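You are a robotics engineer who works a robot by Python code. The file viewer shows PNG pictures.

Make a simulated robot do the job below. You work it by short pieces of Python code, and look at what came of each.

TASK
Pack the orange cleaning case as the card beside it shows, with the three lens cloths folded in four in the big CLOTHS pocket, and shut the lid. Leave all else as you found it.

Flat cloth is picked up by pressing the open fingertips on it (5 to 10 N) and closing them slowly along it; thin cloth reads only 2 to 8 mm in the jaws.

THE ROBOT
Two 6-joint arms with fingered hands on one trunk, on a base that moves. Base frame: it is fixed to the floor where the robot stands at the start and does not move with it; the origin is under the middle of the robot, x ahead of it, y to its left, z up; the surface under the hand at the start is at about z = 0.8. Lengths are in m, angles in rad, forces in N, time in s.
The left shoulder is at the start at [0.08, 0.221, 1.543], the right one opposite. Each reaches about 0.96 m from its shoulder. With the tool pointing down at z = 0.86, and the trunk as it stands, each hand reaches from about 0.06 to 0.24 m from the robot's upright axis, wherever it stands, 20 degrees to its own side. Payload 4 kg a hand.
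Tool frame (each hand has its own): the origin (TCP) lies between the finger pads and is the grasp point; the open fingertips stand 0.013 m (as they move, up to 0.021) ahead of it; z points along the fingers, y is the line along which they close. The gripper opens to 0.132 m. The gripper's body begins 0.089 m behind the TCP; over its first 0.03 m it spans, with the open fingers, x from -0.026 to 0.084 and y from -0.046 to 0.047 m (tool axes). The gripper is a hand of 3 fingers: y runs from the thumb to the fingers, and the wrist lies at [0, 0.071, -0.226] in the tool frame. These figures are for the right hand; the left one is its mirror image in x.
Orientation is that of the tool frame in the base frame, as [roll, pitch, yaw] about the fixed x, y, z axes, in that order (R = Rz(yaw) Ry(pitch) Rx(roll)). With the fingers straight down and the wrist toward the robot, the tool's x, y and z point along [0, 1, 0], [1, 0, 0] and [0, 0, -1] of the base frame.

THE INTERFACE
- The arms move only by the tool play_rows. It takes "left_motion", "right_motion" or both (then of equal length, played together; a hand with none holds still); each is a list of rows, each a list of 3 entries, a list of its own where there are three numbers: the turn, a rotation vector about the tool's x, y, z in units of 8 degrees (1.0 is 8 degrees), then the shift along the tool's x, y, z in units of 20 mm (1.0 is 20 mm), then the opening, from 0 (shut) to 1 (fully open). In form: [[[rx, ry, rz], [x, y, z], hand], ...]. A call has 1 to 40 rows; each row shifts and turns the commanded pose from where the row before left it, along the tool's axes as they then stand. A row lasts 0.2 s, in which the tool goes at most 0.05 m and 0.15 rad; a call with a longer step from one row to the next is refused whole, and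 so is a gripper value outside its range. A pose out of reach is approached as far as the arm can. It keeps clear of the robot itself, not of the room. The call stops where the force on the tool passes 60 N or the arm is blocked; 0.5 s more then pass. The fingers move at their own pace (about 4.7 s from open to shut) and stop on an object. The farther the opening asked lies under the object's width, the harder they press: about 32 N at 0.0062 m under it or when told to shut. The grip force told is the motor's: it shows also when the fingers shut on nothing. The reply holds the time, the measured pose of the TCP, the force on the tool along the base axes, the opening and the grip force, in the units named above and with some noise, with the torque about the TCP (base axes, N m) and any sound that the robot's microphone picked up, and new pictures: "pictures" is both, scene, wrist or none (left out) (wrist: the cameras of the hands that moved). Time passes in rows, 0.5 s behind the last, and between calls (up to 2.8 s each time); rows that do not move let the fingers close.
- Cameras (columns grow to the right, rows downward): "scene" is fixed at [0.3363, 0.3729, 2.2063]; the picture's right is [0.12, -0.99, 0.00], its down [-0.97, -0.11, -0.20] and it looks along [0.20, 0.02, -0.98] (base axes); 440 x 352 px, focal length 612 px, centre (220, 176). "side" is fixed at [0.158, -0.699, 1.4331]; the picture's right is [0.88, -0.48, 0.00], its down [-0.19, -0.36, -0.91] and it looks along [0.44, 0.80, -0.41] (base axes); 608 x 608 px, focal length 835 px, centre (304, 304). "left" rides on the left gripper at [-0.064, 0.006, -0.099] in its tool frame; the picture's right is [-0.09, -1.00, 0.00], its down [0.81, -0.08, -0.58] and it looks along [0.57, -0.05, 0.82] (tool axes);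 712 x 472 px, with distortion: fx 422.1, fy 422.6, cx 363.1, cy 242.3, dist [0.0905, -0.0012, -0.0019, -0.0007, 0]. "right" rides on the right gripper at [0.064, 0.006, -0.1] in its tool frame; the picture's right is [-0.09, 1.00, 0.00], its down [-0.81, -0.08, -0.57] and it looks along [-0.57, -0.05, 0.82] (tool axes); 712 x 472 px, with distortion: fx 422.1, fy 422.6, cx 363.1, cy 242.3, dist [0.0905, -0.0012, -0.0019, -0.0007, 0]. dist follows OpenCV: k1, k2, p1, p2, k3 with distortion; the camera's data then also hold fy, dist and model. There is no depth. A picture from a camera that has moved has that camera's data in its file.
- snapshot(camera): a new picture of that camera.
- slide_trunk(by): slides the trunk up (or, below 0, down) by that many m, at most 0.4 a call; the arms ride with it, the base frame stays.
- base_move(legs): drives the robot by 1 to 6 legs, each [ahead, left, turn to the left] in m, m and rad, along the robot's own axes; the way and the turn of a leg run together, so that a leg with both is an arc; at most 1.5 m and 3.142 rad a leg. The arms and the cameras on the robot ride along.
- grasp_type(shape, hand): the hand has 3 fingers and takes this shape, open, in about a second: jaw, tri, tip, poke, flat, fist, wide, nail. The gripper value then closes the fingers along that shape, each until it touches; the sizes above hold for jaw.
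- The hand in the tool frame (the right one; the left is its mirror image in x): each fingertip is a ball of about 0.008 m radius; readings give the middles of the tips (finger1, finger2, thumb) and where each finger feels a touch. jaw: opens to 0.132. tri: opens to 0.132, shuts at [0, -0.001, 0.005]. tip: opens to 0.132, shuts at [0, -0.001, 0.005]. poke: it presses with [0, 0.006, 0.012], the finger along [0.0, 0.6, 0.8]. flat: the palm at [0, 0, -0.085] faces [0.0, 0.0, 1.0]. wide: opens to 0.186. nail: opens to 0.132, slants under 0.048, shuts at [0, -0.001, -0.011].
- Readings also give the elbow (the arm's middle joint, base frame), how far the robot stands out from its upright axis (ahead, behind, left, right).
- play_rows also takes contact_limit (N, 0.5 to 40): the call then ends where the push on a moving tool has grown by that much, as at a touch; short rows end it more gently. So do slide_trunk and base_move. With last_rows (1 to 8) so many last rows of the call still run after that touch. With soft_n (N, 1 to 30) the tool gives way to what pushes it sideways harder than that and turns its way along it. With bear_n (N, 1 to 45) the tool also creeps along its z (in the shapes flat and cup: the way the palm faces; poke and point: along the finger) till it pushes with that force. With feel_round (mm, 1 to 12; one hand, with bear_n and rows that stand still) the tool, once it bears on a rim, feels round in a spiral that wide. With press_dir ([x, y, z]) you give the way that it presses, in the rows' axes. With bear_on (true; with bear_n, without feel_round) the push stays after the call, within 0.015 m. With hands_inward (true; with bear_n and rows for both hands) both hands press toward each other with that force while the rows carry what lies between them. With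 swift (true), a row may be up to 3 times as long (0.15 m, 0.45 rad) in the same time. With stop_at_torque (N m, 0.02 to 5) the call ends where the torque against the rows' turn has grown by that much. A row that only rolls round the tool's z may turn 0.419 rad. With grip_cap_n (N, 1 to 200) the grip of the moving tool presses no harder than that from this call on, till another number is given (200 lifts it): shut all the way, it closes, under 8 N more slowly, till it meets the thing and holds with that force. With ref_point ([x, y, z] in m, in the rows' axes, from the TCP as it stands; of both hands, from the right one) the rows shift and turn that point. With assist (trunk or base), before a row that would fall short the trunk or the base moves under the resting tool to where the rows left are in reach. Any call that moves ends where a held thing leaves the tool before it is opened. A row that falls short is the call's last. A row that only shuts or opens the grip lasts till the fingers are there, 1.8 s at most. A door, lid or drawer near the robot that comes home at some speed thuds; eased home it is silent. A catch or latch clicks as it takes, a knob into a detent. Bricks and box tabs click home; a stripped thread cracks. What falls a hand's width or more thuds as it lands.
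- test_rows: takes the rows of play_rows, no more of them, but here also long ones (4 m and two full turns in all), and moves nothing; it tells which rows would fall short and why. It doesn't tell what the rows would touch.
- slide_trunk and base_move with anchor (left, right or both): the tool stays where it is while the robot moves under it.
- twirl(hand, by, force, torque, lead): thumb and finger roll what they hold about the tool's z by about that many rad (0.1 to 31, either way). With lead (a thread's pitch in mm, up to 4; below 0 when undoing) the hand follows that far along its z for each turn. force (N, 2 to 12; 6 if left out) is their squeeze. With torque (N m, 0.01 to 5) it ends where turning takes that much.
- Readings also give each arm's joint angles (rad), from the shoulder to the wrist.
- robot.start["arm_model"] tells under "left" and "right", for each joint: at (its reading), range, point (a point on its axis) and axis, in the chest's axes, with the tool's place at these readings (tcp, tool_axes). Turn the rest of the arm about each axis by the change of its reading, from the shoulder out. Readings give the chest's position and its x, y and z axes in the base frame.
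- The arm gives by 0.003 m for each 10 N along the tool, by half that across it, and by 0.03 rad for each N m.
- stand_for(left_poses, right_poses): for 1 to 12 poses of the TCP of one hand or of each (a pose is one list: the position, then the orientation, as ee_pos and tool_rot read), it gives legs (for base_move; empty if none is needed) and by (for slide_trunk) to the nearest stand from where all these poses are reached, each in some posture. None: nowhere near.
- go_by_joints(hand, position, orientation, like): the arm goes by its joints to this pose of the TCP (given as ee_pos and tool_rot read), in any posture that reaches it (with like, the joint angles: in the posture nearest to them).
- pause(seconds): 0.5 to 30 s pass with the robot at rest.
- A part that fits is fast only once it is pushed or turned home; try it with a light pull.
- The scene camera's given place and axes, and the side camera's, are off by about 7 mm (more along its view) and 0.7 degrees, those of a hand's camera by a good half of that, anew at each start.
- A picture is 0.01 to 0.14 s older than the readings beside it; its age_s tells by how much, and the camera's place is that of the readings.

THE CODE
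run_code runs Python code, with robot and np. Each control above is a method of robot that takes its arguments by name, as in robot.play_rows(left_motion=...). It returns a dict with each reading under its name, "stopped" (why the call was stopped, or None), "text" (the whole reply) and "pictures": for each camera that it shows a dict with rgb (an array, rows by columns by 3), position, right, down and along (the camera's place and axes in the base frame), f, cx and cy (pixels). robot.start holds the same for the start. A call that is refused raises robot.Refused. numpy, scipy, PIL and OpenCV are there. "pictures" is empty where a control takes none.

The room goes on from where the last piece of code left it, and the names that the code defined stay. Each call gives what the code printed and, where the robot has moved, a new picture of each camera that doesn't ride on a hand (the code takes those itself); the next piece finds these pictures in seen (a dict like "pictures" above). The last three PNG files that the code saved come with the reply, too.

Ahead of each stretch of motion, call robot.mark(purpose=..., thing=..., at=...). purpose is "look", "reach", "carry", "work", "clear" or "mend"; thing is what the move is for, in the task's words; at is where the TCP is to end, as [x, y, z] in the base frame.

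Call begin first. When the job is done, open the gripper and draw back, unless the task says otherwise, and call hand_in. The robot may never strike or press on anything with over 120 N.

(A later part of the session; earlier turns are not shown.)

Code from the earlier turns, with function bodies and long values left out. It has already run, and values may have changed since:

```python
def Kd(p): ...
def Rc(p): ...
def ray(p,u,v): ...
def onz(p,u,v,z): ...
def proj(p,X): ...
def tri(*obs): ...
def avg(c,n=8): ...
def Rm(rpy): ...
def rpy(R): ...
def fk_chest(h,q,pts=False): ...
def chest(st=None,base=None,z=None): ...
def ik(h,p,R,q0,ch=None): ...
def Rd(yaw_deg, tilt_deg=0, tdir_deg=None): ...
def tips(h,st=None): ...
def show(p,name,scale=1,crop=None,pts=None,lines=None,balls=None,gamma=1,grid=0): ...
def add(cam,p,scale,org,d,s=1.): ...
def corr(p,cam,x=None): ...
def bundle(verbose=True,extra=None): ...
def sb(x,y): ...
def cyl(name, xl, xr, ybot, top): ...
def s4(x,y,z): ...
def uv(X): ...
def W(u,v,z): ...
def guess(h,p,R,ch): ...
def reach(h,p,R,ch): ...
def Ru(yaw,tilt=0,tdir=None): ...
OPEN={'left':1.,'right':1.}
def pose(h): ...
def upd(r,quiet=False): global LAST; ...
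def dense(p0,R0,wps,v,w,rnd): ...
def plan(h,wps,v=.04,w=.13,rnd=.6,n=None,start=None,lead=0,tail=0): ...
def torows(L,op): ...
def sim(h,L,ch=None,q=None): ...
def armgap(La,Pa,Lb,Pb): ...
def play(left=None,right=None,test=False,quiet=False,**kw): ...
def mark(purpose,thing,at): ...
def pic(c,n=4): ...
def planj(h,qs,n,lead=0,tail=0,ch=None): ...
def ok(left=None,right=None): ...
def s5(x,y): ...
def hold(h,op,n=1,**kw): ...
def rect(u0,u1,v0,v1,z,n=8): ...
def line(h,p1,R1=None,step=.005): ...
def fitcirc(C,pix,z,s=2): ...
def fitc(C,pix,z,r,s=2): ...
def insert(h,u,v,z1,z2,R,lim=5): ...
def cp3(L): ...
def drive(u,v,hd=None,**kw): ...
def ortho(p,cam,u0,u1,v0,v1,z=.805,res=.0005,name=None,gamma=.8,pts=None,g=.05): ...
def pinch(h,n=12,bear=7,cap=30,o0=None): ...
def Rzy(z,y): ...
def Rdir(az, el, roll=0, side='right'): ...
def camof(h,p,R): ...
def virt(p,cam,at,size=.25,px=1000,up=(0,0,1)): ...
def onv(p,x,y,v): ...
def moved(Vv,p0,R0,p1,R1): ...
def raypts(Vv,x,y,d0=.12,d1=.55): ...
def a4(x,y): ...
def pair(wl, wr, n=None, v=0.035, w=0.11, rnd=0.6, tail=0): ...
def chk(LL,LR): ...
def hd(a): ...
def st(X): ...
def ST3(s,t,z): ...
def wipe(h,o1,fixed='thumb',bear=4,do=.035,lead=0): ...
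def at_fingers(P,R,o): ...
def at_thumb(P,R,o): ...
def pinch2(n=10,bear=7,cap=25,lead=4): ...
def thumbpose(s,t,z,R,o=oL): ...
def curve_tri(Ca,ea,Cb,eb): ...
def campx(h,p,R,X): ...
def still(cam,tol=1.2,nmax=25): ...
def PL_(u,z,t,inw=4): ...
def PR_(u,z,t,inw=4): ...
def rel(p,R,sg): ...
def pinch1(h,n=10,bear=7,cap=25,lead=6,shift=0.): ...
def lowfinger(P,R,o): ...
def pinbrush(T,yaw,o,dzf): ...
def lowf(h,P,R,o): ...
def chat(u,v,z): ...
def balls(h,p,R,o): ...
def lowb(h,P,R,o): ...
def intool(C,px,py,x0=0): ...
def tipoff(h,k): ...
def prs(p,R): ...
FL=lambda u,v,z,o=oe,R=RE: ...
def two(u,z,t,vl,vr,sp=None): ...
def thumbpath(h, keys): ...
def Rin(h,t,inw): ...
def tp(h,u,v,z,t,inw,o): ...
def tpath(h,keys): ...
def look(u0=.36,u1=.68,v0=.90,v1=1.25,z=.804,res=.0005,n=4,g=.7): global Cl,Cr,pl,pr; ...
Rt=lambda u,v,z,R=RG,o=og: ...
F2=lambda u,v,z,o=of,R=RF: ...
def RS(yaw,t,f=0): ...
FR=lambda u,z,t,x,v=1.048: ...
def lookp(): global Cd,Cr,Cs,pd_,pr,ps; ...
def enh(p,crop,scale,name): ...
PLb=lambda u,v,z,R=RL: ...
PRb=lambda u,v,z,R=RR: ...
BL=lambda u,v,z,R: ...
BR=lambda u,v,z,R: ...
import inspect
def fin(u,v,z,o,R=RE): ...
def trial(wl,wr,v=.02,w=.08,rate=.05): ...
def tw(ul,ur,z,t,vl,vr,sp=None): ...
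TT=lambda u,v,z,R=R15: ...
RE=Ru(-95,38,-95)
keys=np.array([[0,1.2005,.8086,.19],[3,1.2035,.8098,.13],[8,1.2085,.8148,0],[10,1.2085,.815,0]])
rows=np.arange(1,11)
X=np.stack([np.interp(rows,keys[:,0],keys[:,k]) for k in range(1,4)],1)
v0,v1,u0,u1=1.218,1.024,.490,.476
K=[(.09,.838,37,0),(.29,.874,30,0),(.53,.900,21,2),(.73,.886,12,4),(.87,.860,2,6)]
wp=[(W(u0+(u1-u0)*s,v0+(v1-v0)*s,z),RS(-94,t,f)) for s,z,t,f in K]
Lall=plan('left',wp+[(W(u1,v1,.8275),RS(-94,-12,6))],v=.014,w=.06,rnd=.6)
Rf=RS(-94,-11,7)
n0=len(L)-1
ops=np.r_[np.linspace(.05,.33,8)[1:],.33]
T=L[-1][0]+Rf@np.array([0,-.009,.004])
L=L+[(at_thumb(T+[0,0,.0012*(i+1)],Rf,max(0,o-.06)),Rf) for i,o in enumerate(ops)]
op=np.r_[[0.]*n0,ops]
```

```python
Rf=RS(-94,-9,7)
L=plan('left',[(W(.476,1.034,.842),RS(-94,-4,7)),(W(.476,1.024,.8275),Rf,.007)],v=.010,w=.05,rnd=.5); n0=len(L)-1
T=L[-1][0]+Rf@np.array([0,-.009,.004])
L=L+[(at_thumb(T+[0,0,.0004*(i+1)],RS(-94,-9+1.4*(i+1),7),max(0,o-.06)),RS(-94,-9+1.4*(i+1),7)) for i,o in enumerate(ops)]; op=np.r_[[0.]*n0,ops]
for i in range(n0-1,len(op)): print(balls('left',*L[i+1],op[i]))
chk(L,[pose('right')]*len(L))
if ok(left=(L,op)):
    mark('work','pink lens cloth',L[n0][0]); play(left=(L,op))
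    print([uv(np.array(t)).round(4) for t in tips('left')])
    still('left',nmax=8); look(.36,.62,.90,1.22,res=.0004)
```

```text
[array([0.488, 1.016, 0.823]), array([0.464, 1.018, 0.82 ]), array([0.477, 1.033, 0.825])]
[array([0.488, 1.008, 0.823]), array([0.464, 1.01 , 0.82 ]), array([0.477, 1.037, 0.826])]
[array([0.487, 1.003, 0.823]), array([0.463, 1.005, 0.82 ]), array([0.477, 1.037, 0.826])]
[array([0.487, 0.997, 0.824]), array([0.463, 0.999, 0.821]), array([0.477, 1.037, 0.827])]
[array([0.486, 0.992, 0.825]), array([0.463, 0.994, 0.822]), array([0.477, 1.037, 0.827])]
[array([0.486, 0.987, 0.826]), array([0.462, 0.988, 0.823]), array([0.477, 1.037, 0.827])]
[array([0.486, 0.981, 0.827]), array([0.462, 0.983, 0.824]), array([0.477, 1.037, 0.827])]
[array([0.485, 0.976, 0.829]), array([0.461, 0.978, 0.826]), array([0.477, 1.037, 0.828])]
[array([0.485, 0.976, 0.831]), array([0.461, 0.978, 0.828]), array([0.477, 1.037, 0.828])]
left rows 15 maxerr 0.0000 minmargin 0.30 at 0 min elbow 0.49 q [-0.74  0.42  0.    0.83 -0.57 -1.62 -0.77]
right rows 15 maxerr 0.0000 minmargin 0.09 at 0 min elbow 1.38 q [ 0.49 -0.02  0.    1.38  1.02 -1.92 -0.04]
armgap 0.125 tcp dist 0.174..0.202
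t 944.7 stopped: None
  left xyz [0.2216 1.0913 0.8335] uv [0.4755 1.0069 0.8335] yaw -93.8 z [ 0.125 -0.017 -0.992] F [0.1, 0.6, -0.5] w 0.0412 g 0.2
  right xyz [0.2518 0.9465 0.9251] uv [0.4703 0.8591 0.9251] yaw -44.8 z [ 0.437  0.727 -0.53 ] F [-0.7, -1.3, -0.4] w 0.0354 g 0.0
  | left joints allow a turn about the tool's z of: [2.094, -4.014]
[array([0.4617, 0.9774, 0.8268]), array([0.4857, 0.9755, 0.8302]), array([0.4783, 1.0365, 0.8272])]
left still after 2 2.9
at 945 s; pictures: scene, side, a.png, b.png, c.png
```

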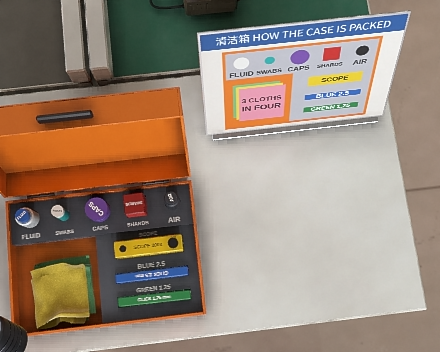

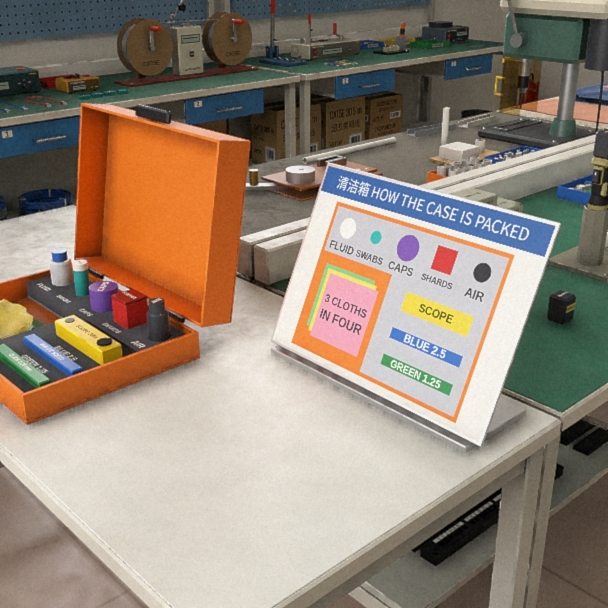

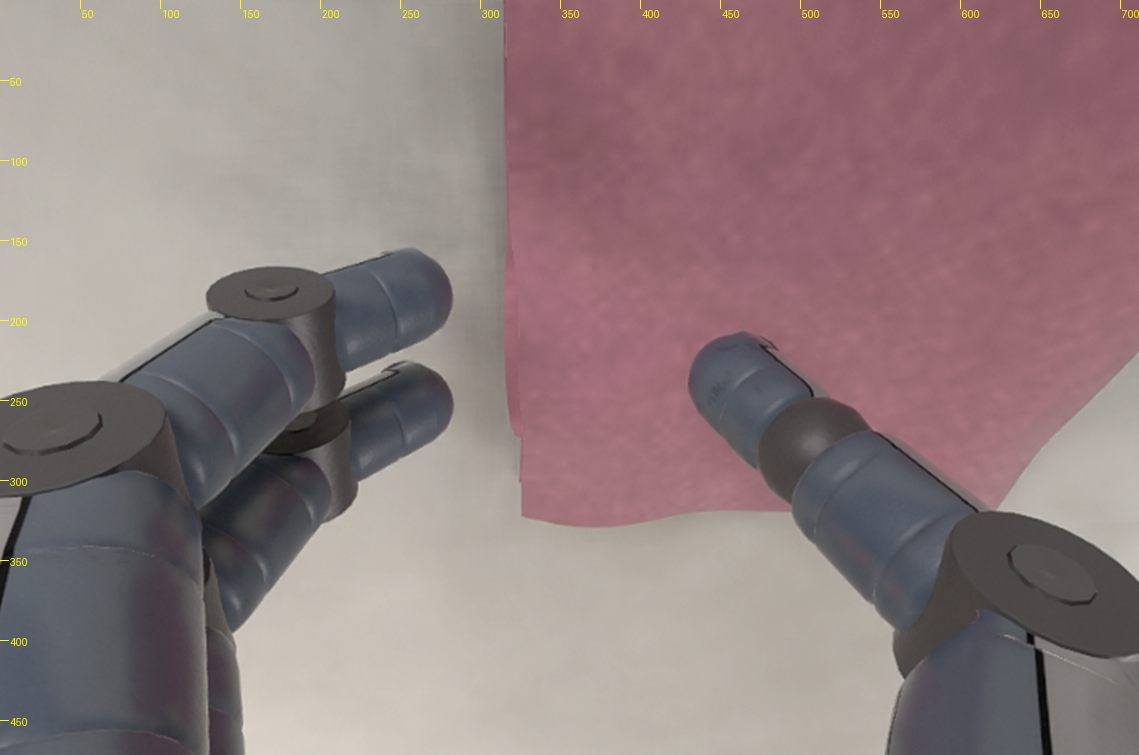

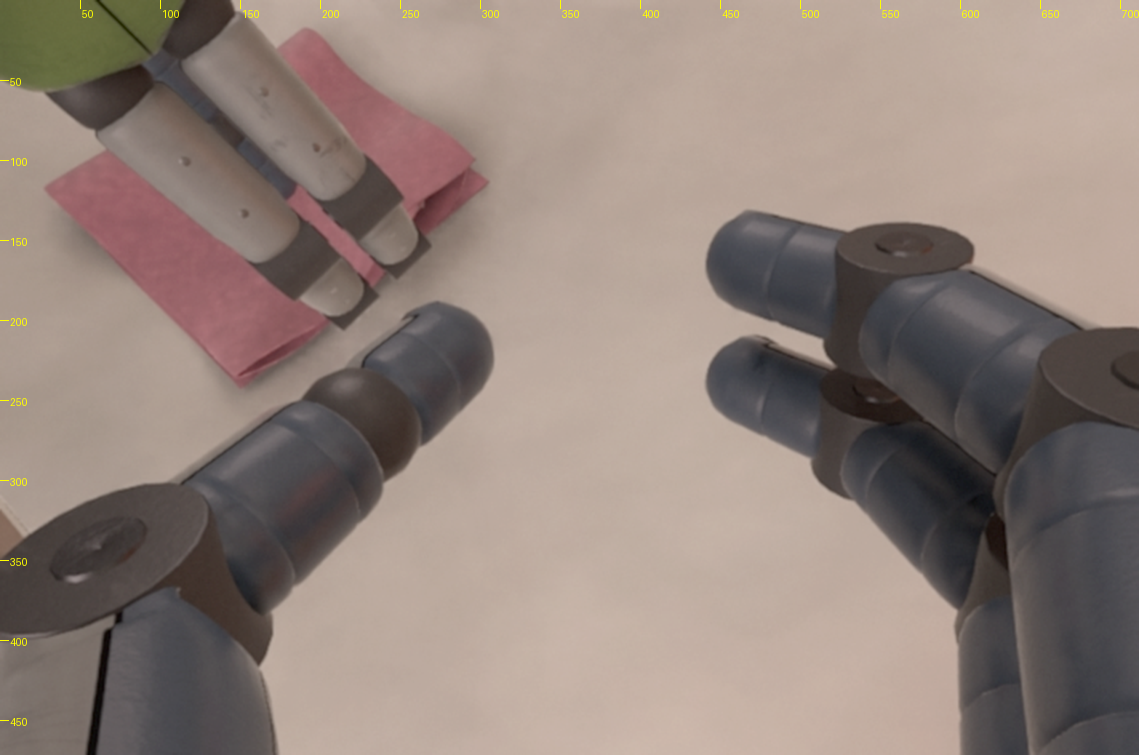

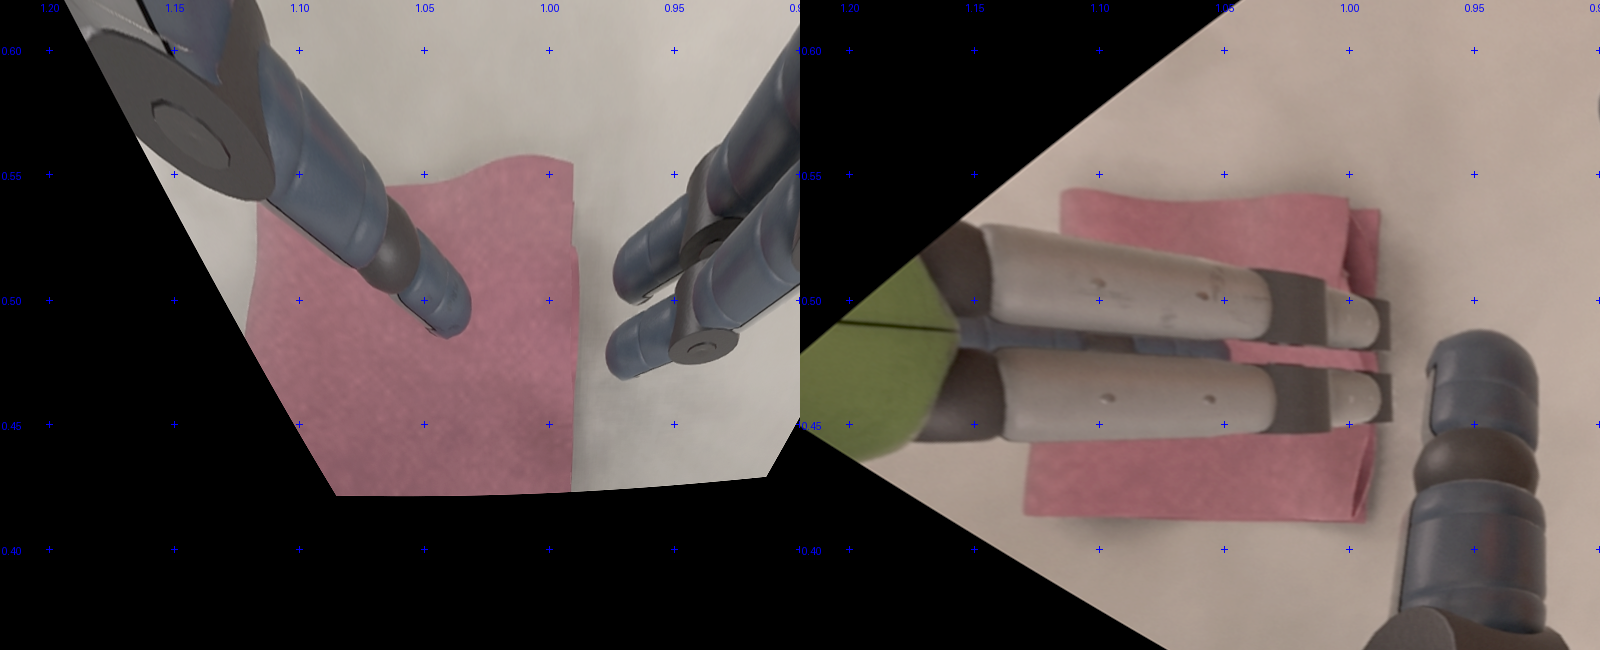

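```python
RE=Ru(0,30,0); vp=1.060
wl=[(W(.475,1.02,.875),RS(-90,6,7)),(W(.475,1.14,.925),Ru(-68,22,-40)),(W(.47,1.26,.94),Ru(-45,32,-15)),(W(.46,1.31,.94),Ru(-35,36,-10)),(W(.46,1.32,.94),Ru(-33,37,-10))]
wr=[(W(.465,.868,.925),Ru(-42,56,43)),(W(.435,.925,.92),Ru(-26,44,27)),fin(.44,1.03,.925,1.,Ru(-6,32,6)),fin(.439,vp,.89,1.,RE),fin(.44,vp,.842,1.,RE)]
wl[-1]=wl[-1]+(.004,)
LL,LR=pair(wl,wr,v=.02,w=.09); n=len(LL)-1; print(n); chk(LL,LR)
opr=np.minimum(1,.28+np.arange(1,n+1)*.05); opl=np.full(n,OPEN['left'])
for i in range(0,n):
    o=min(1,.28+max(0,i-1)*.0425); print(i,round(o,2),uv(LL[i+1][0]).round(3),balls('right',*LR[i+1],o)[::2])
print(ok((LL,opl),(LR,opr)))
```

```text
33
left rows 33 maxerr 0.0000 minmargin 0.19 at 9 min elbow 0.83 q [ 0.08 -0.23  0.    1.91 -0.25 -1.63 -0.59]
right rows 33 maxerr 0.0000 minmargin 0.09 at 0 min elbow 1.38 q [-0.72 -0.09  0.    1.43  0.11 -1.48  0.7 ]
armgap 0.148 tcp dist 0.163..0.304
0 0.28 [0.475 1.008 0.836] [array([0.496, 0.849, 0.933]), array([0.453, 0.881, 0.923])]
1 0.28 [0.475 1.012 0.848] [array([0.495, 0.851, 0.933]), array([0.451, 0.884, 0.922])]
2 0.32 [0.475 1.018 0.866] [array([0.494, 0.854, 0.934]), array([0.447, 0.89 , 0.921])]
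3 0.37 [0.475 1.03  0.879] [array([0.493, 0.859, 0.935]), array([0.441, 0.898, 0.919])]
4 0.41 [0.475 1.048 0.887] [array([0.49 , 0.867, 0.936]), array([0.434, 0.907, 0.916])]
5 0.45 [0.475 1.066 0.894] [array([0.488, 0.875, 0.937]), array([0.428, 0.917, 0.912])]
6 0.49 [0.475 1.084 0.902] [array([0.485, 0.883, 0.938]), array([0.421, 0.926, 0.909])]
7 0.54 [0.475 1.102 0.909] [array([0.483, 0.892, 0.94 ]), array([0.414, 0.935, 0.905])]
8 0.58 [0.475 1.12  0.917] [array([0.481, 0.901, 0.942]), array([0.407, 0.943, 0.901])]
9 0.62 [0.475 1.138 0.923] [array([0.477, 0.911, 0.943]), array([0.4  , 0.953, 0.896])]
10 0.66 [0.474 1.156 0.927] [array([0.472, 0.927, 0.941]), array([0.389, 0.966, 0.89 ])]
11 0.71 [0.474 1.174 0.929] [array([0.466, 0.946, 0.939]), array([0.377, 0.981, 0.883])]
12 0.75 [0.473 1.191 0.931] [array([0.46 , 0.965, 0.936]), array([0.365, 0.995, 0.876])]
13 0.79 [0.472 1.209 0.934] [array([0.454, 0.985, 0.933]), array([0.353, 1.009, 0.869])]
14 0.83 [0.471 1.227 0.936] [array([0.448, 1.005, 0.93 ]), array([0.341, 1.023, 0.863])]
15 0.88 [0.471 1.245 0.938] [array([0.441, 1.025, 0.926]), array([0.329, 1.036, 0.857])]
16 0.92 [0.469 1.263 0.94 ] [array([0.437, 1.043, 0.92 ]), array([0.319, 1.047, 0.848])]
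17 0.96 [0.466 1.282 0.94 ] [array([0.438, 1.055, 0.909]), array([0.314, 1.053, 0.836])]
18 1 [0.462 1.3   0.94 ] [array([0.439, 1.066, 0.897]), array([0.31 , 1.058, 0.823])]
19 1 [0.46 1.31 0.94] [array([0.439, 1.071, 0.888]), array([0.31 , 1.06 , 0.815])]
20 1 [0.46  1.311 0.94 ] [array([0.439, 1.072, 0.884]), array([0.31, 1.06, 0.81])]
21 1 [0.46  1.312 0.94 ] [array([0.439, 1.072, 0.88 ]), array([0.31 , 1.06 , 0.806])]
22 1 [0.46  1.313 0.94 ] [array([0.439, 1.072, 0.876]), array([0.31 , 1.06 , 0.803])]
23 1 [0.46  1.314 0.94 ] [array([0.439, 1.072, 0.872]), array([0.31 , 1.06 , 0.799])]
24 1 [0.46  1.315 0.94 ] [array([0.439, 1.072, 0.868]), array([0.31 , 1.06 , 0.795])]
25 1 [0.46  1.315 0.94 ] [array([0.44 , 1.072, 0.864]), array([0.31 , 1.06 , 0.791])]
26 1 [0.46  1.316 0.94 ] [array([0.44 , 1.072, 0.861]), array([0.31 , 1.06 , 0.787])]
27 1 [0.46  1.317 0.94 ] [array([0.44 , 1.072, 0.857]), array([0.31 , 1.06 , 0.783])]
28 1 [0.46  1.318 0.94 ] [array([0.44 , 1.072, 0.853]), array([0.31 , 1.06 , 0.779])]
29 1 [0.46  1.319 0.94 ] [array([0.44 , 1.072, 0.849]), array([0.31 , 1.06 , 0.775])]
30 1 [0.46  1.319 0.94 ] [array([0.44 , 1.072, 0.845]), array([0.31 , 1.06 , 0.771])]
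31 1 [0.46 1.32 0.94] [array([0.44 , 1.072, 0.842]), array([0.31 , 1.06 , 0.769])]
32 1 [0.46 1.32 0.94] [array([0.44 , 1.072, 0.842]), array([0.31 , 1.06 , 0.768])]
True
at 945 s; pictures: scene, side
```

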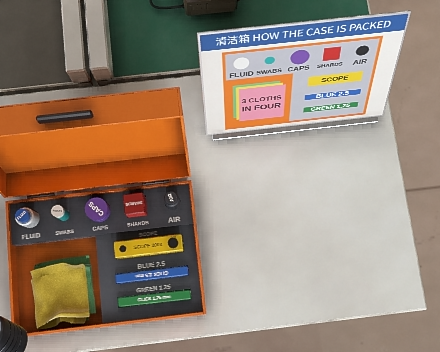

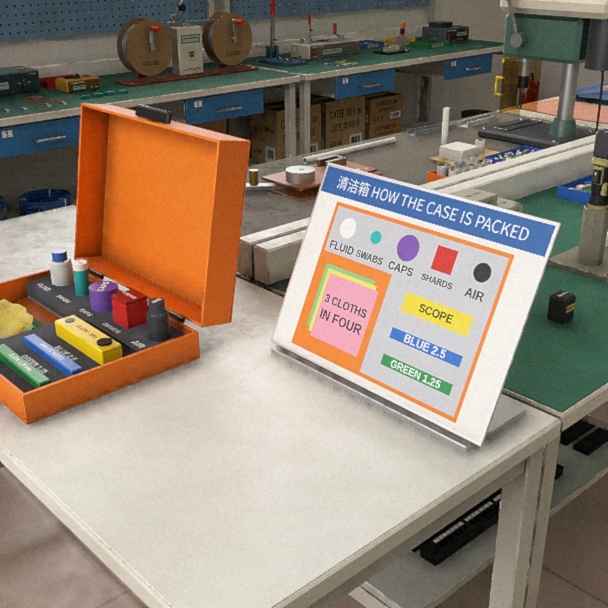

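```python
wl[-1]=wl[-1][:2]+(.012,)
LL,LR=pair(wl,wr,v=.02,w=.09); n=len(LL)-1; print(n)
opr=np.minimum(1,.28+np.arange(1,n+1)*.05); opl=np.full(n,OPEN['left'])
if ok((LL,opl),(LR,opr)):
    mark('reach','pink lens cloth',LR[-1][0]); play((LL,opl),(LR,opr))
    print([uv(np.array(t)).round(4) for t in tips('right')])
    look(.30,.60,.92,1.22,res=.0004,z=.81)
```

```text
25
t 950.2 stopped: None
  left xyz [0.1316 1.3921 0.9395] uv [0.4599 1.3205 0.9395] yaw -38.1 z [ 0.599  0.04  -0.8  ] F [0.6, 0.3, -0.8] w 0.0412 g 0.0
  right xyz [0.1095 1.1196 0.8097] uv [0.3734 1.0612 0.8097] yaw -0.3 z [ 0.488  0.117 -0.865] F [-0.6, -0.2, 0.1] w 0.1315 g 0.0
  | left joints allow a turn about the tool's z of: [2.094, -3.142]
  | right joints allow a turn about the tool's z of: [1.745, -4.014]
[array([0.4395, 1.0729, 0.8423]), array([0.4399, 1.0485, 0.8428]), array([0.3106, 1.061 , 0.7682])]
at 950 s; pictures: scene, side, a.png, b.png, c.png
```

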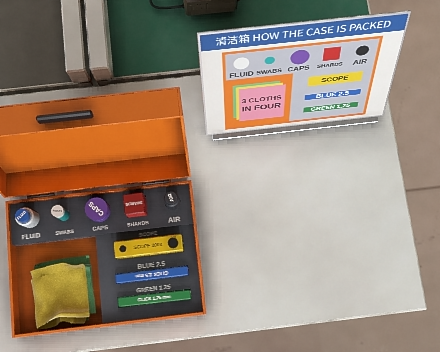

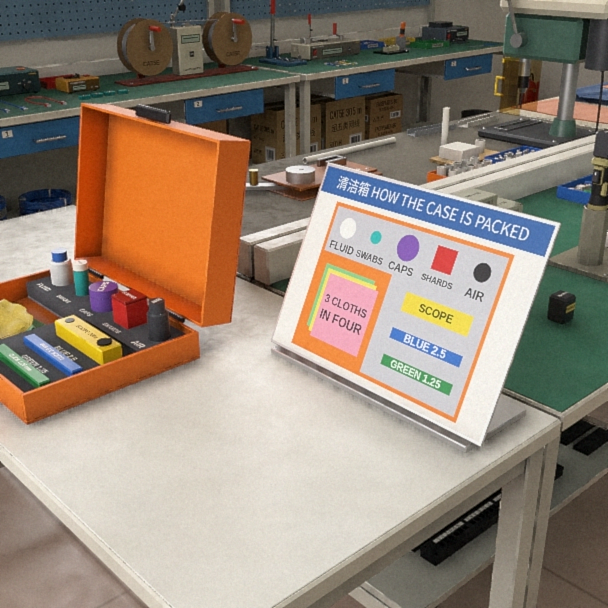

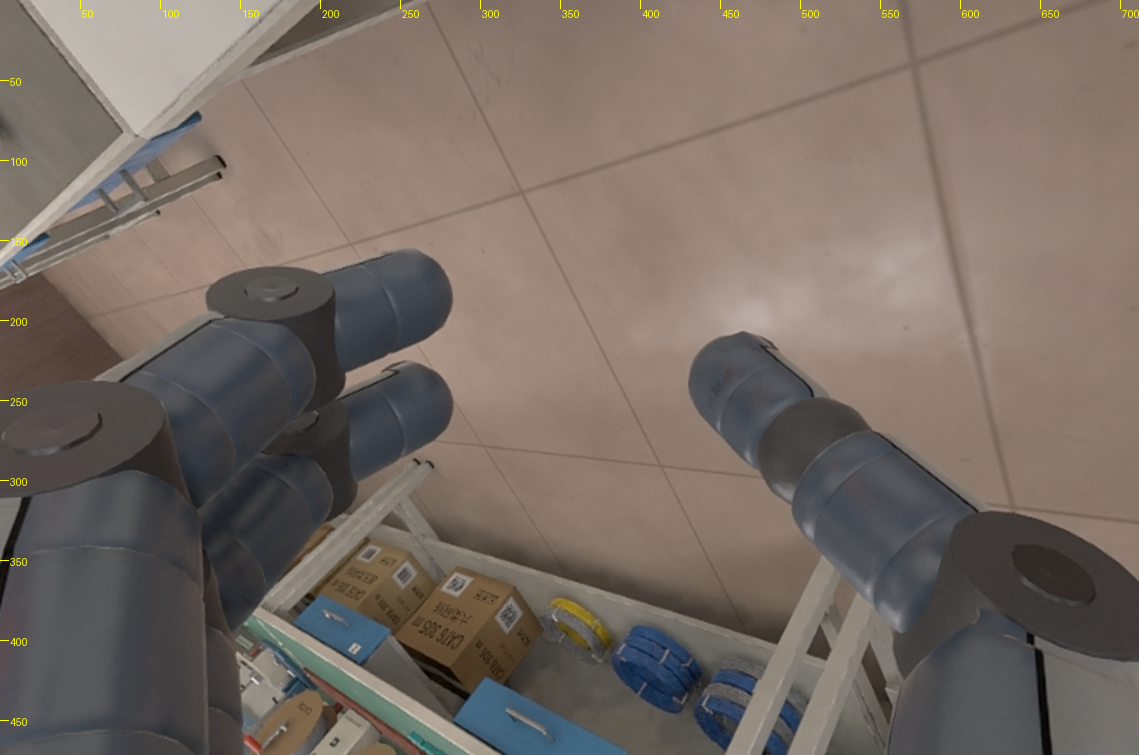

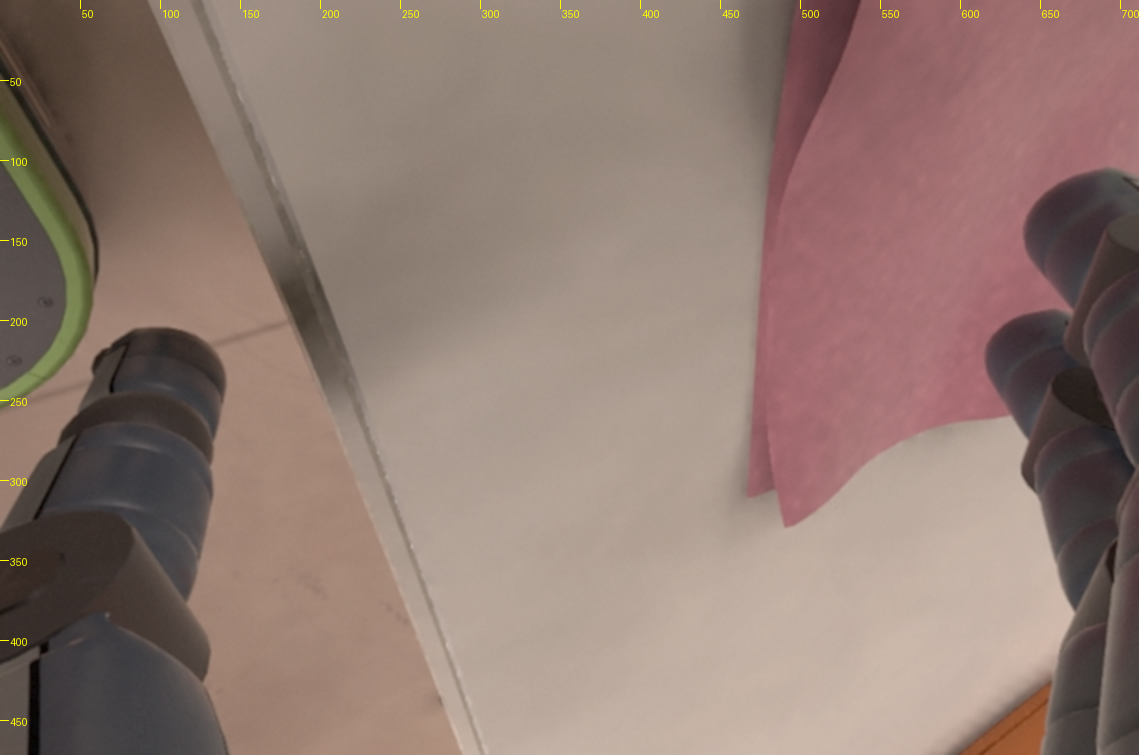

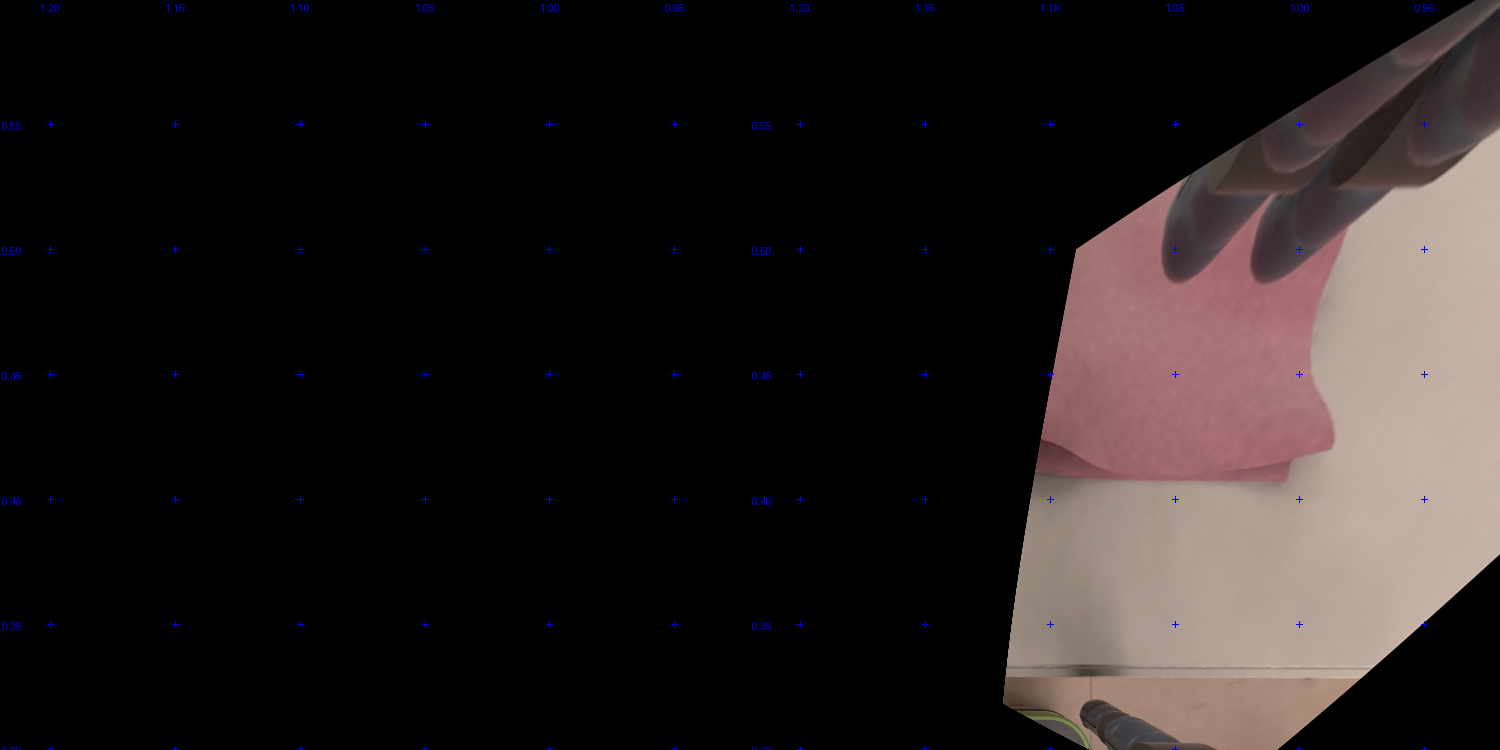

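```python
L=plan('right',[fin(.44,vp,.8145,1.,RE)+(.009,)],rnd=.4)
mark('reach','pink lens cloth',L[-1][0]); play(right=L,quiet=True)
m=21; s=np.r_[[0]*3,np.arange(1,m+1)/m,1]; op=1-.79*s
L=[pose('right')]+[fin(.44-.1015*x,vp,.8145,o,RE) for x,o in zip(s,op)]
if ok(right=(L,op)):
    mark('work','pink lens cloth',L[-1][0]); play(right=(L,op),bear_n=4,press_dir=[float(x) for x in RE.T@[0,0,-1]],grip_cap_n=25)
    print([uv(np.array(t)).round(4) for t in tips('right')])
    pr=pic('right',3); Cr=corr(pr,'right'); show(Cr,'a.png',scale=1.6,gamma=.7,grid=50); ortho(pr,'right',.28,.50,.92,1.17,z=.805,res=.0004,name='b.png',gamma=.7)
```

```text
t 957.5 stopped: None
  left xyz [0.1314 1.3926 0.9398] uv [0.4598 1.3211 0.9398] yaw -38.1 z [ 0.599  0.04  -0.8  ] F [0.4, 0.2, -1.2] w 0.0412 g 0.0
  right xyz [0.0555 1.1058 0.8032] uv [0.3177 1.0606 0.8032] yaw 0.1 z [ 0.485  0.121 -0.866] F [-0.3, 0.1, 4.1] w 0.0291 g 0.0
  | right joints allow a turn about the tool's z of: [1.571, -4.189]
[array([0.3402, 1.0722, 0.8101]), array([0.3406, 1.0481, 0.8104]), array([0.3036, 1.0609, 0.7912])]
at 958 s; pictures: scene, side, a.png, b.png
```

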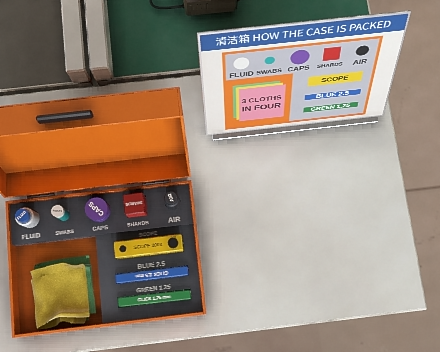

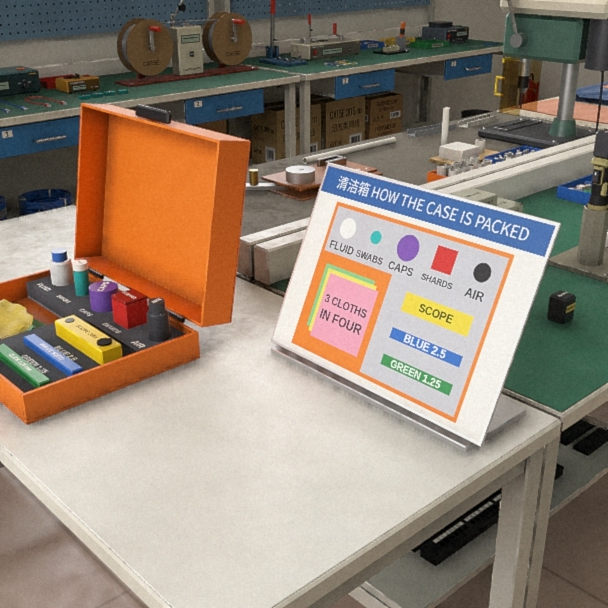

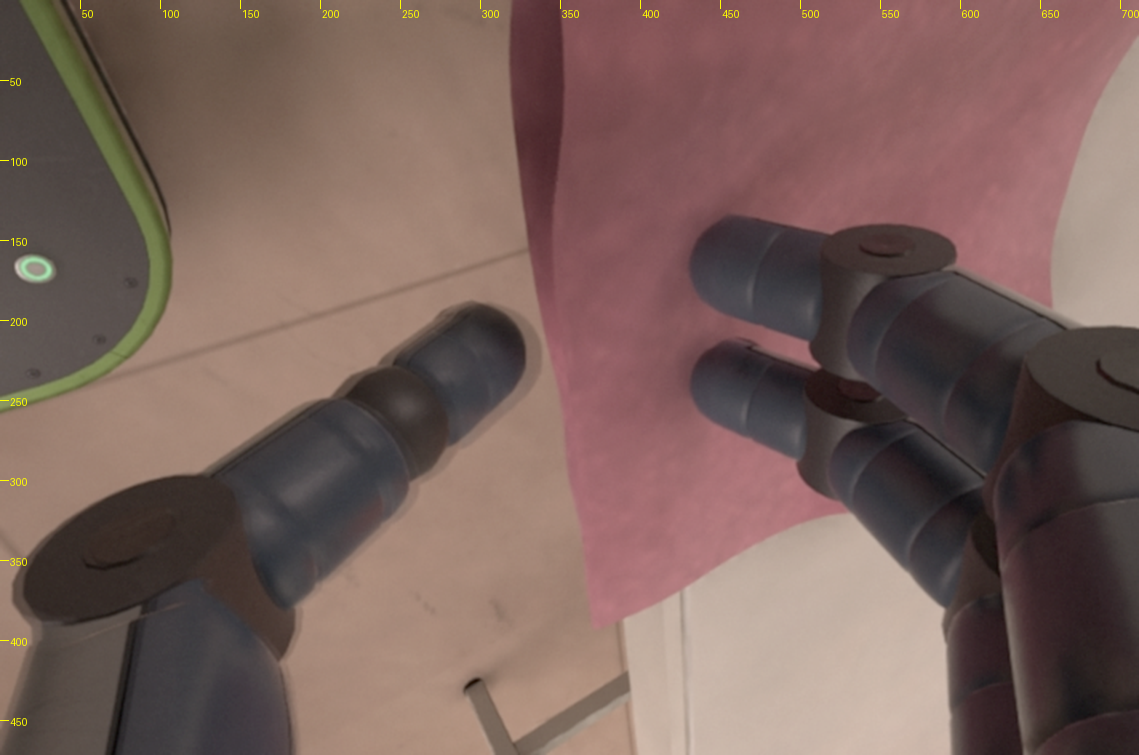

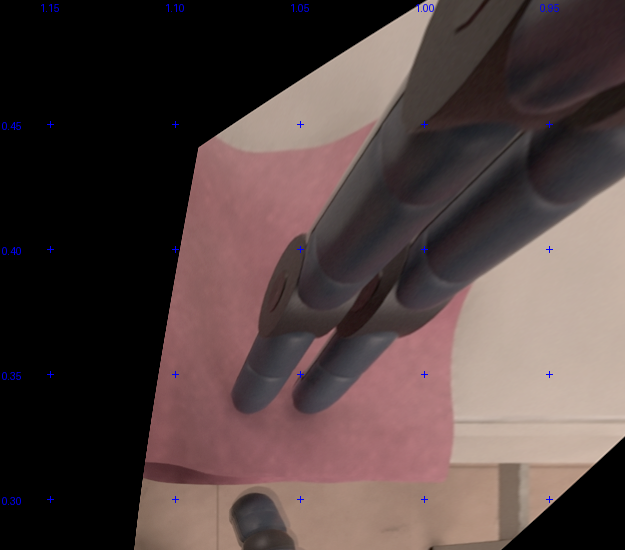

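```python
keys=np.array([[0,.3404,.8101,30,.21],[2,.3395,.8103,38,.21],[5,.3375,.8115,38,.13],[9,.334,.8155,38,0],[11,.334,.816,38,0]])
rows=np.arange(1,12); X=np.stack([np.interp(rows,keys[:,0],keys[:,k]) for k in range(1,5)],1); op=X[:,3]
L=[pose('right')]+[fin(u,1.0603,z,o,Ru(0,t,0)) for u,z,t,o in X]
if ok(right=(L,op)):
    mark('reach','pink lens cloth',L[-1][0]); play(right=(L,op),grip_cap_n=25)
    print([uv(np.array(t)).round(4) for t in tips('right')])
    pr=pic('right',3); Cr=corr(pr,'right'); show(Cr,'a.png',scale=1.6,gamma=.7,grid=50)
```

```text
t 960.4 stopped: None
  left xyz [0.1315 1.3925 0.9398] uv [0.4599 1.3209 0.9398] yaw -38.1 z [ 0.599  0.04  -0.8  ] F [0.5, 0.4, -1.0] w 0.0412 g 0.1
  right xyz [0.0626 1.1067 0.8133] uv [0.3248 1.0598 0.8133] yaw -0.3 z [ 0.594  0.144 -0.791] F [-0.4, -0.8, -0.7] w 0.0088 g 24.9
  | right joints allow a turn about the tool's z of: [1.571, -4.363]
[array([0.333 , 1.0715, 0.8162]), array([0.3328, 1.0475, 0.8156]), array([0.3212, 1.0598, 0.8119])]
at 960 s; pictures: scene, side, a.png
```

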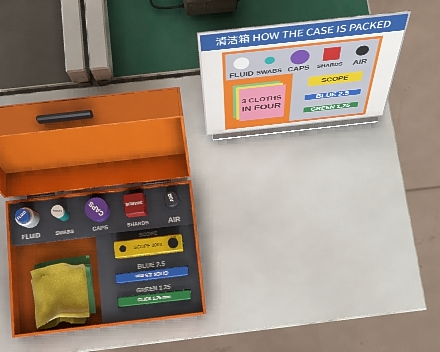

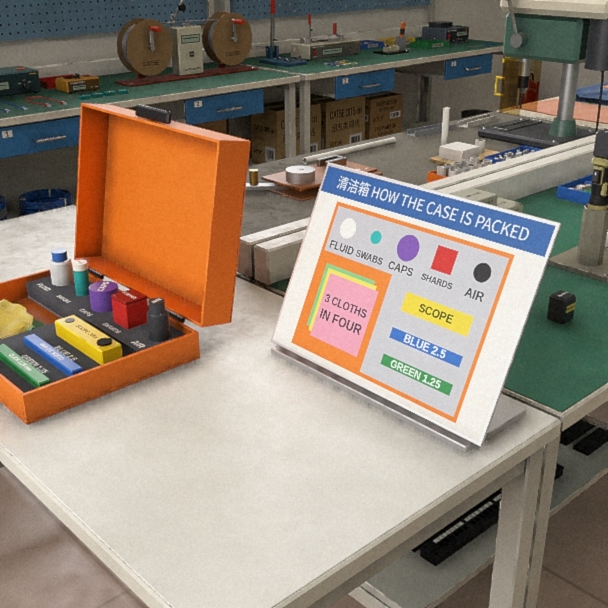

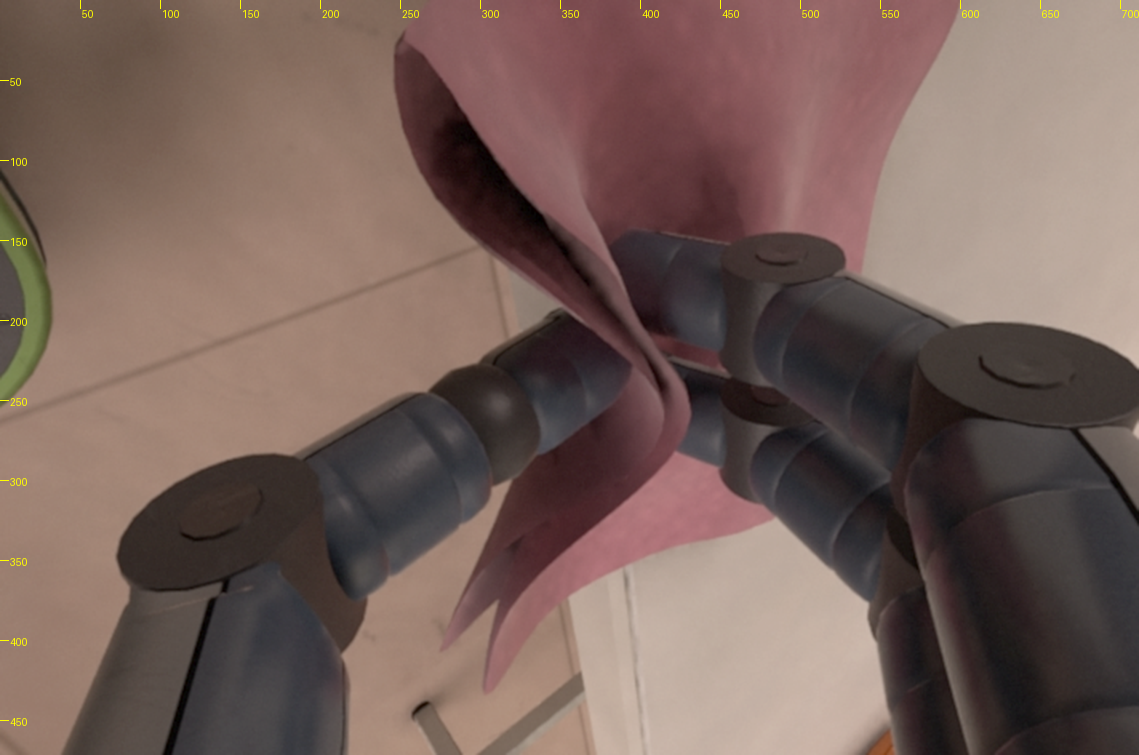

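```python
lay=[(.562,.600,.974,43),(.563,.600,.948,44),(.532,.604,.916,42),(.494,.608,.885,35),(.470,.610,.862,24),(.455,.61,.85,8)]
HU,HZ=.683,.856
def lidpt(phi,r,h,v=.502):
    a=np.radians(phi); return W(HU-r*np.cos(a)+h*np.sin(a),v,HZ+r*np.sin(a)+h*np.cos(a))
def minlean(phi,ch):
    okl=[t for t in range(0,101,4) if reach('right',lidpt(phi,.318,.018),Ru(0,t,0),ch)[1]>.06]
    return (okl[0],okl[-1]) if okl else None
for bu,bv,cz in [(.03,.86,1.56),(0,.84,1.56),(0,.80,1.57),(-.03,.80,1.57),(0,.76,1.57),(0,.84,1.53)]:
    ch=chat(bu,bv,cz)
    print((bu,bv,cz),'lay',[round(float(reach('right',W(u,v,z),Ru(0,t,0),ch)[1]),2) for u,v,z,t in lay])
    print('    lid',[(phi,minlean(phi,ch)) for phi in (100,85,70,50,30,0)])
```

```text
(0.03, 0.86, 1.56) lay [0.37, 0.47, 0.51, 0.45, 0.3, 0.08]
    lid [(100, (44, 100)), (85, (56, 100)), (70, (56, 100)), (50, (48, 100)), (30, (36, 100)), (0, (12, 100))]
(0, 0.84, 1.56) lay [0.37, 0.47, 0.51, 0.45, 0.31, 0.1]
    lid [(100, (40, 100)), (85, (52, 100)), (70, (56, 100)), (50, (48, 100)), (30, (36, 100)), (0, (12, 100))]
(0, 0.8, 1.57) lay [0.4, 0.5, 0.54, 0.48, 0.34, 0.14]
    lid [(100, (40, 100)), (85, (52, 100)), (70, (52, 100)), (50, (48, 100)), (30, (36, 100)), (0, (12, 96))]
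(-0.03, 0.8, 1.57) lay [0.42, 0.51, 0.55, 0.49, 0.35, 0.17]
    lid [(100, (24, 100)), (85, (48, 100)), (70, (52, 100)), (50, (48, 100)), (30, (36, 100)), (0, (12, 92))]
(0, 0.76, 1.57) lay [0.4, 0.5, 0.55, 0.49, 0.34, 0.15]
    lid [(100, (40, 100)), (85, (52, 100)), (70, (52, 100)), (50, (48, 100)), (30, (36, 100)), (0, (12, 88))]
(0, 0.84, 1.53) lay [0.29, 0.38, 0.43, 0.36, 0.21, 0.0]
    lid [(100, (48, 100)), (85, (56, 100)), (70, (60, 100)), (50, (52, 100)), (30, (44, 100)), (0, (16, 100))]
at 960 s; pictures: none, as the robot has not moved
```

```python
am=robot.start['arm_model']['right']
js=am['joints'] if isinstance(am,dict) and 'joints' in am else am
print(type(am), list(am.keys()) if isinstance(am,dict) else len(am))
try:
    for j in js: print(j)
except Exception as e: print(e)
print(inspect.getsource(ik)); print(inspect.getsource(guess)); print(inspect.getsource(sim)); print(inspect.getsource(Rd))
ps=pic('scene',6); pd_=pic('side',6); Cs=corr(ps,'scene'); Cd=corr(pd_,'side')
show(Cs,'a.png',scale=10,crop=(15,85,115,150),gamma=.7,grid=10); show(Cd,'b.png',scale=10,crop=(110,85,210,150),gamma=.7,grid=10)
```

```text
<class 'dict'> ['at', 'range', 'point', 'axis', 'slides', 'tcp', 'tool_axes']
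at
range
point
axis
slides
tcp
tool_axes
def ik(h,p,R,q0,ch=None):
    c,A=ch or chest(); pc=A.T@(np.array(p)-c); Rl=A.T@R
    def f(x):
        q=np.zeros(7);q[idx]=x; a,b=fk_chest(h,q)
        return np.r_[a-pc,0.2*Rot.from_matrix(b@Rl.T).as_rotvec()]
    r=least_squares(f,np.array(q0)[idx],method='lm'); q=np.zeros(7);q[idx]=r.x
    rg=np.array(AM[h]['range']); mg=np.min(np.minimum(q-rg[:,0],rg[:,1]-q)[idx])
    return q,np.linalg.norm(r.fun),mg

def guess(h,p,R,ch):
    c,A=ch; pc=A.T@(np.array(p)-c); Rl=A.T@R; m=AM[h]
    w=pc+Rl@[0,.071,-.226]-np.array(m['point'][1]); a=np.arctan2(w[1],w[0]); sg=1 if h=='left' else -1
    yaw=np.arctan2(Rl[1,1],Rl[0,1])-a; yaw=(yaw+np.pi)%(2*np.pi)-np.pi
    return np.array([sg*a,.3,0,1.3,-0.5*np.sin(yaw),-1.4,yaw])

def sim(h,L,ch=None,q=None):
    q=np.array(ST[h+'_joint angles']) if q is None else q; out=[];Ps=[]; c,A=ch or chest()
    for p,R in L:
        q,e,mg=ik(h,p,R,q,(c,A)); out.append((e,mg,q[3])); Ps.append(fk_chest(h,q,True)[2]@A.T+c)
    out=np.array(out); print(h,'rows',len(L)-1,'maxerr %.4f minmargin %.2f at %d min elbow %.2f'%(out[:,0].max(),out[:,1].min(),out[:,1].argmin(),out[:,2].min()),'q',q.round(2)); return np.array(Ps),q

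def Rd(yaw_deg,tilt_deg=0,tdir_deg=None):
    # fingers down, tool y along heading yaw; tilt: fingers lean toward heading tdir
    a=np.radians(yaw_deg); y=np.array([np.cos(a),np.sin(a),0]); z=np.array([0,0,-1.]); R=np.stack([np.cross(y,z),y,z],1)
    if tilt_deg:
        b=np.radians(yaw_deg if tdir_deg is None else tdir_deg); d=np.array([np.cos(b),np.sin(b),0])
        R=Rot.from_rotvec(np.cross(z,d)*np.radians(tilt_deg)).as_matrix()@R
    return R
at 960 s; pictures: a.png, b.png
```

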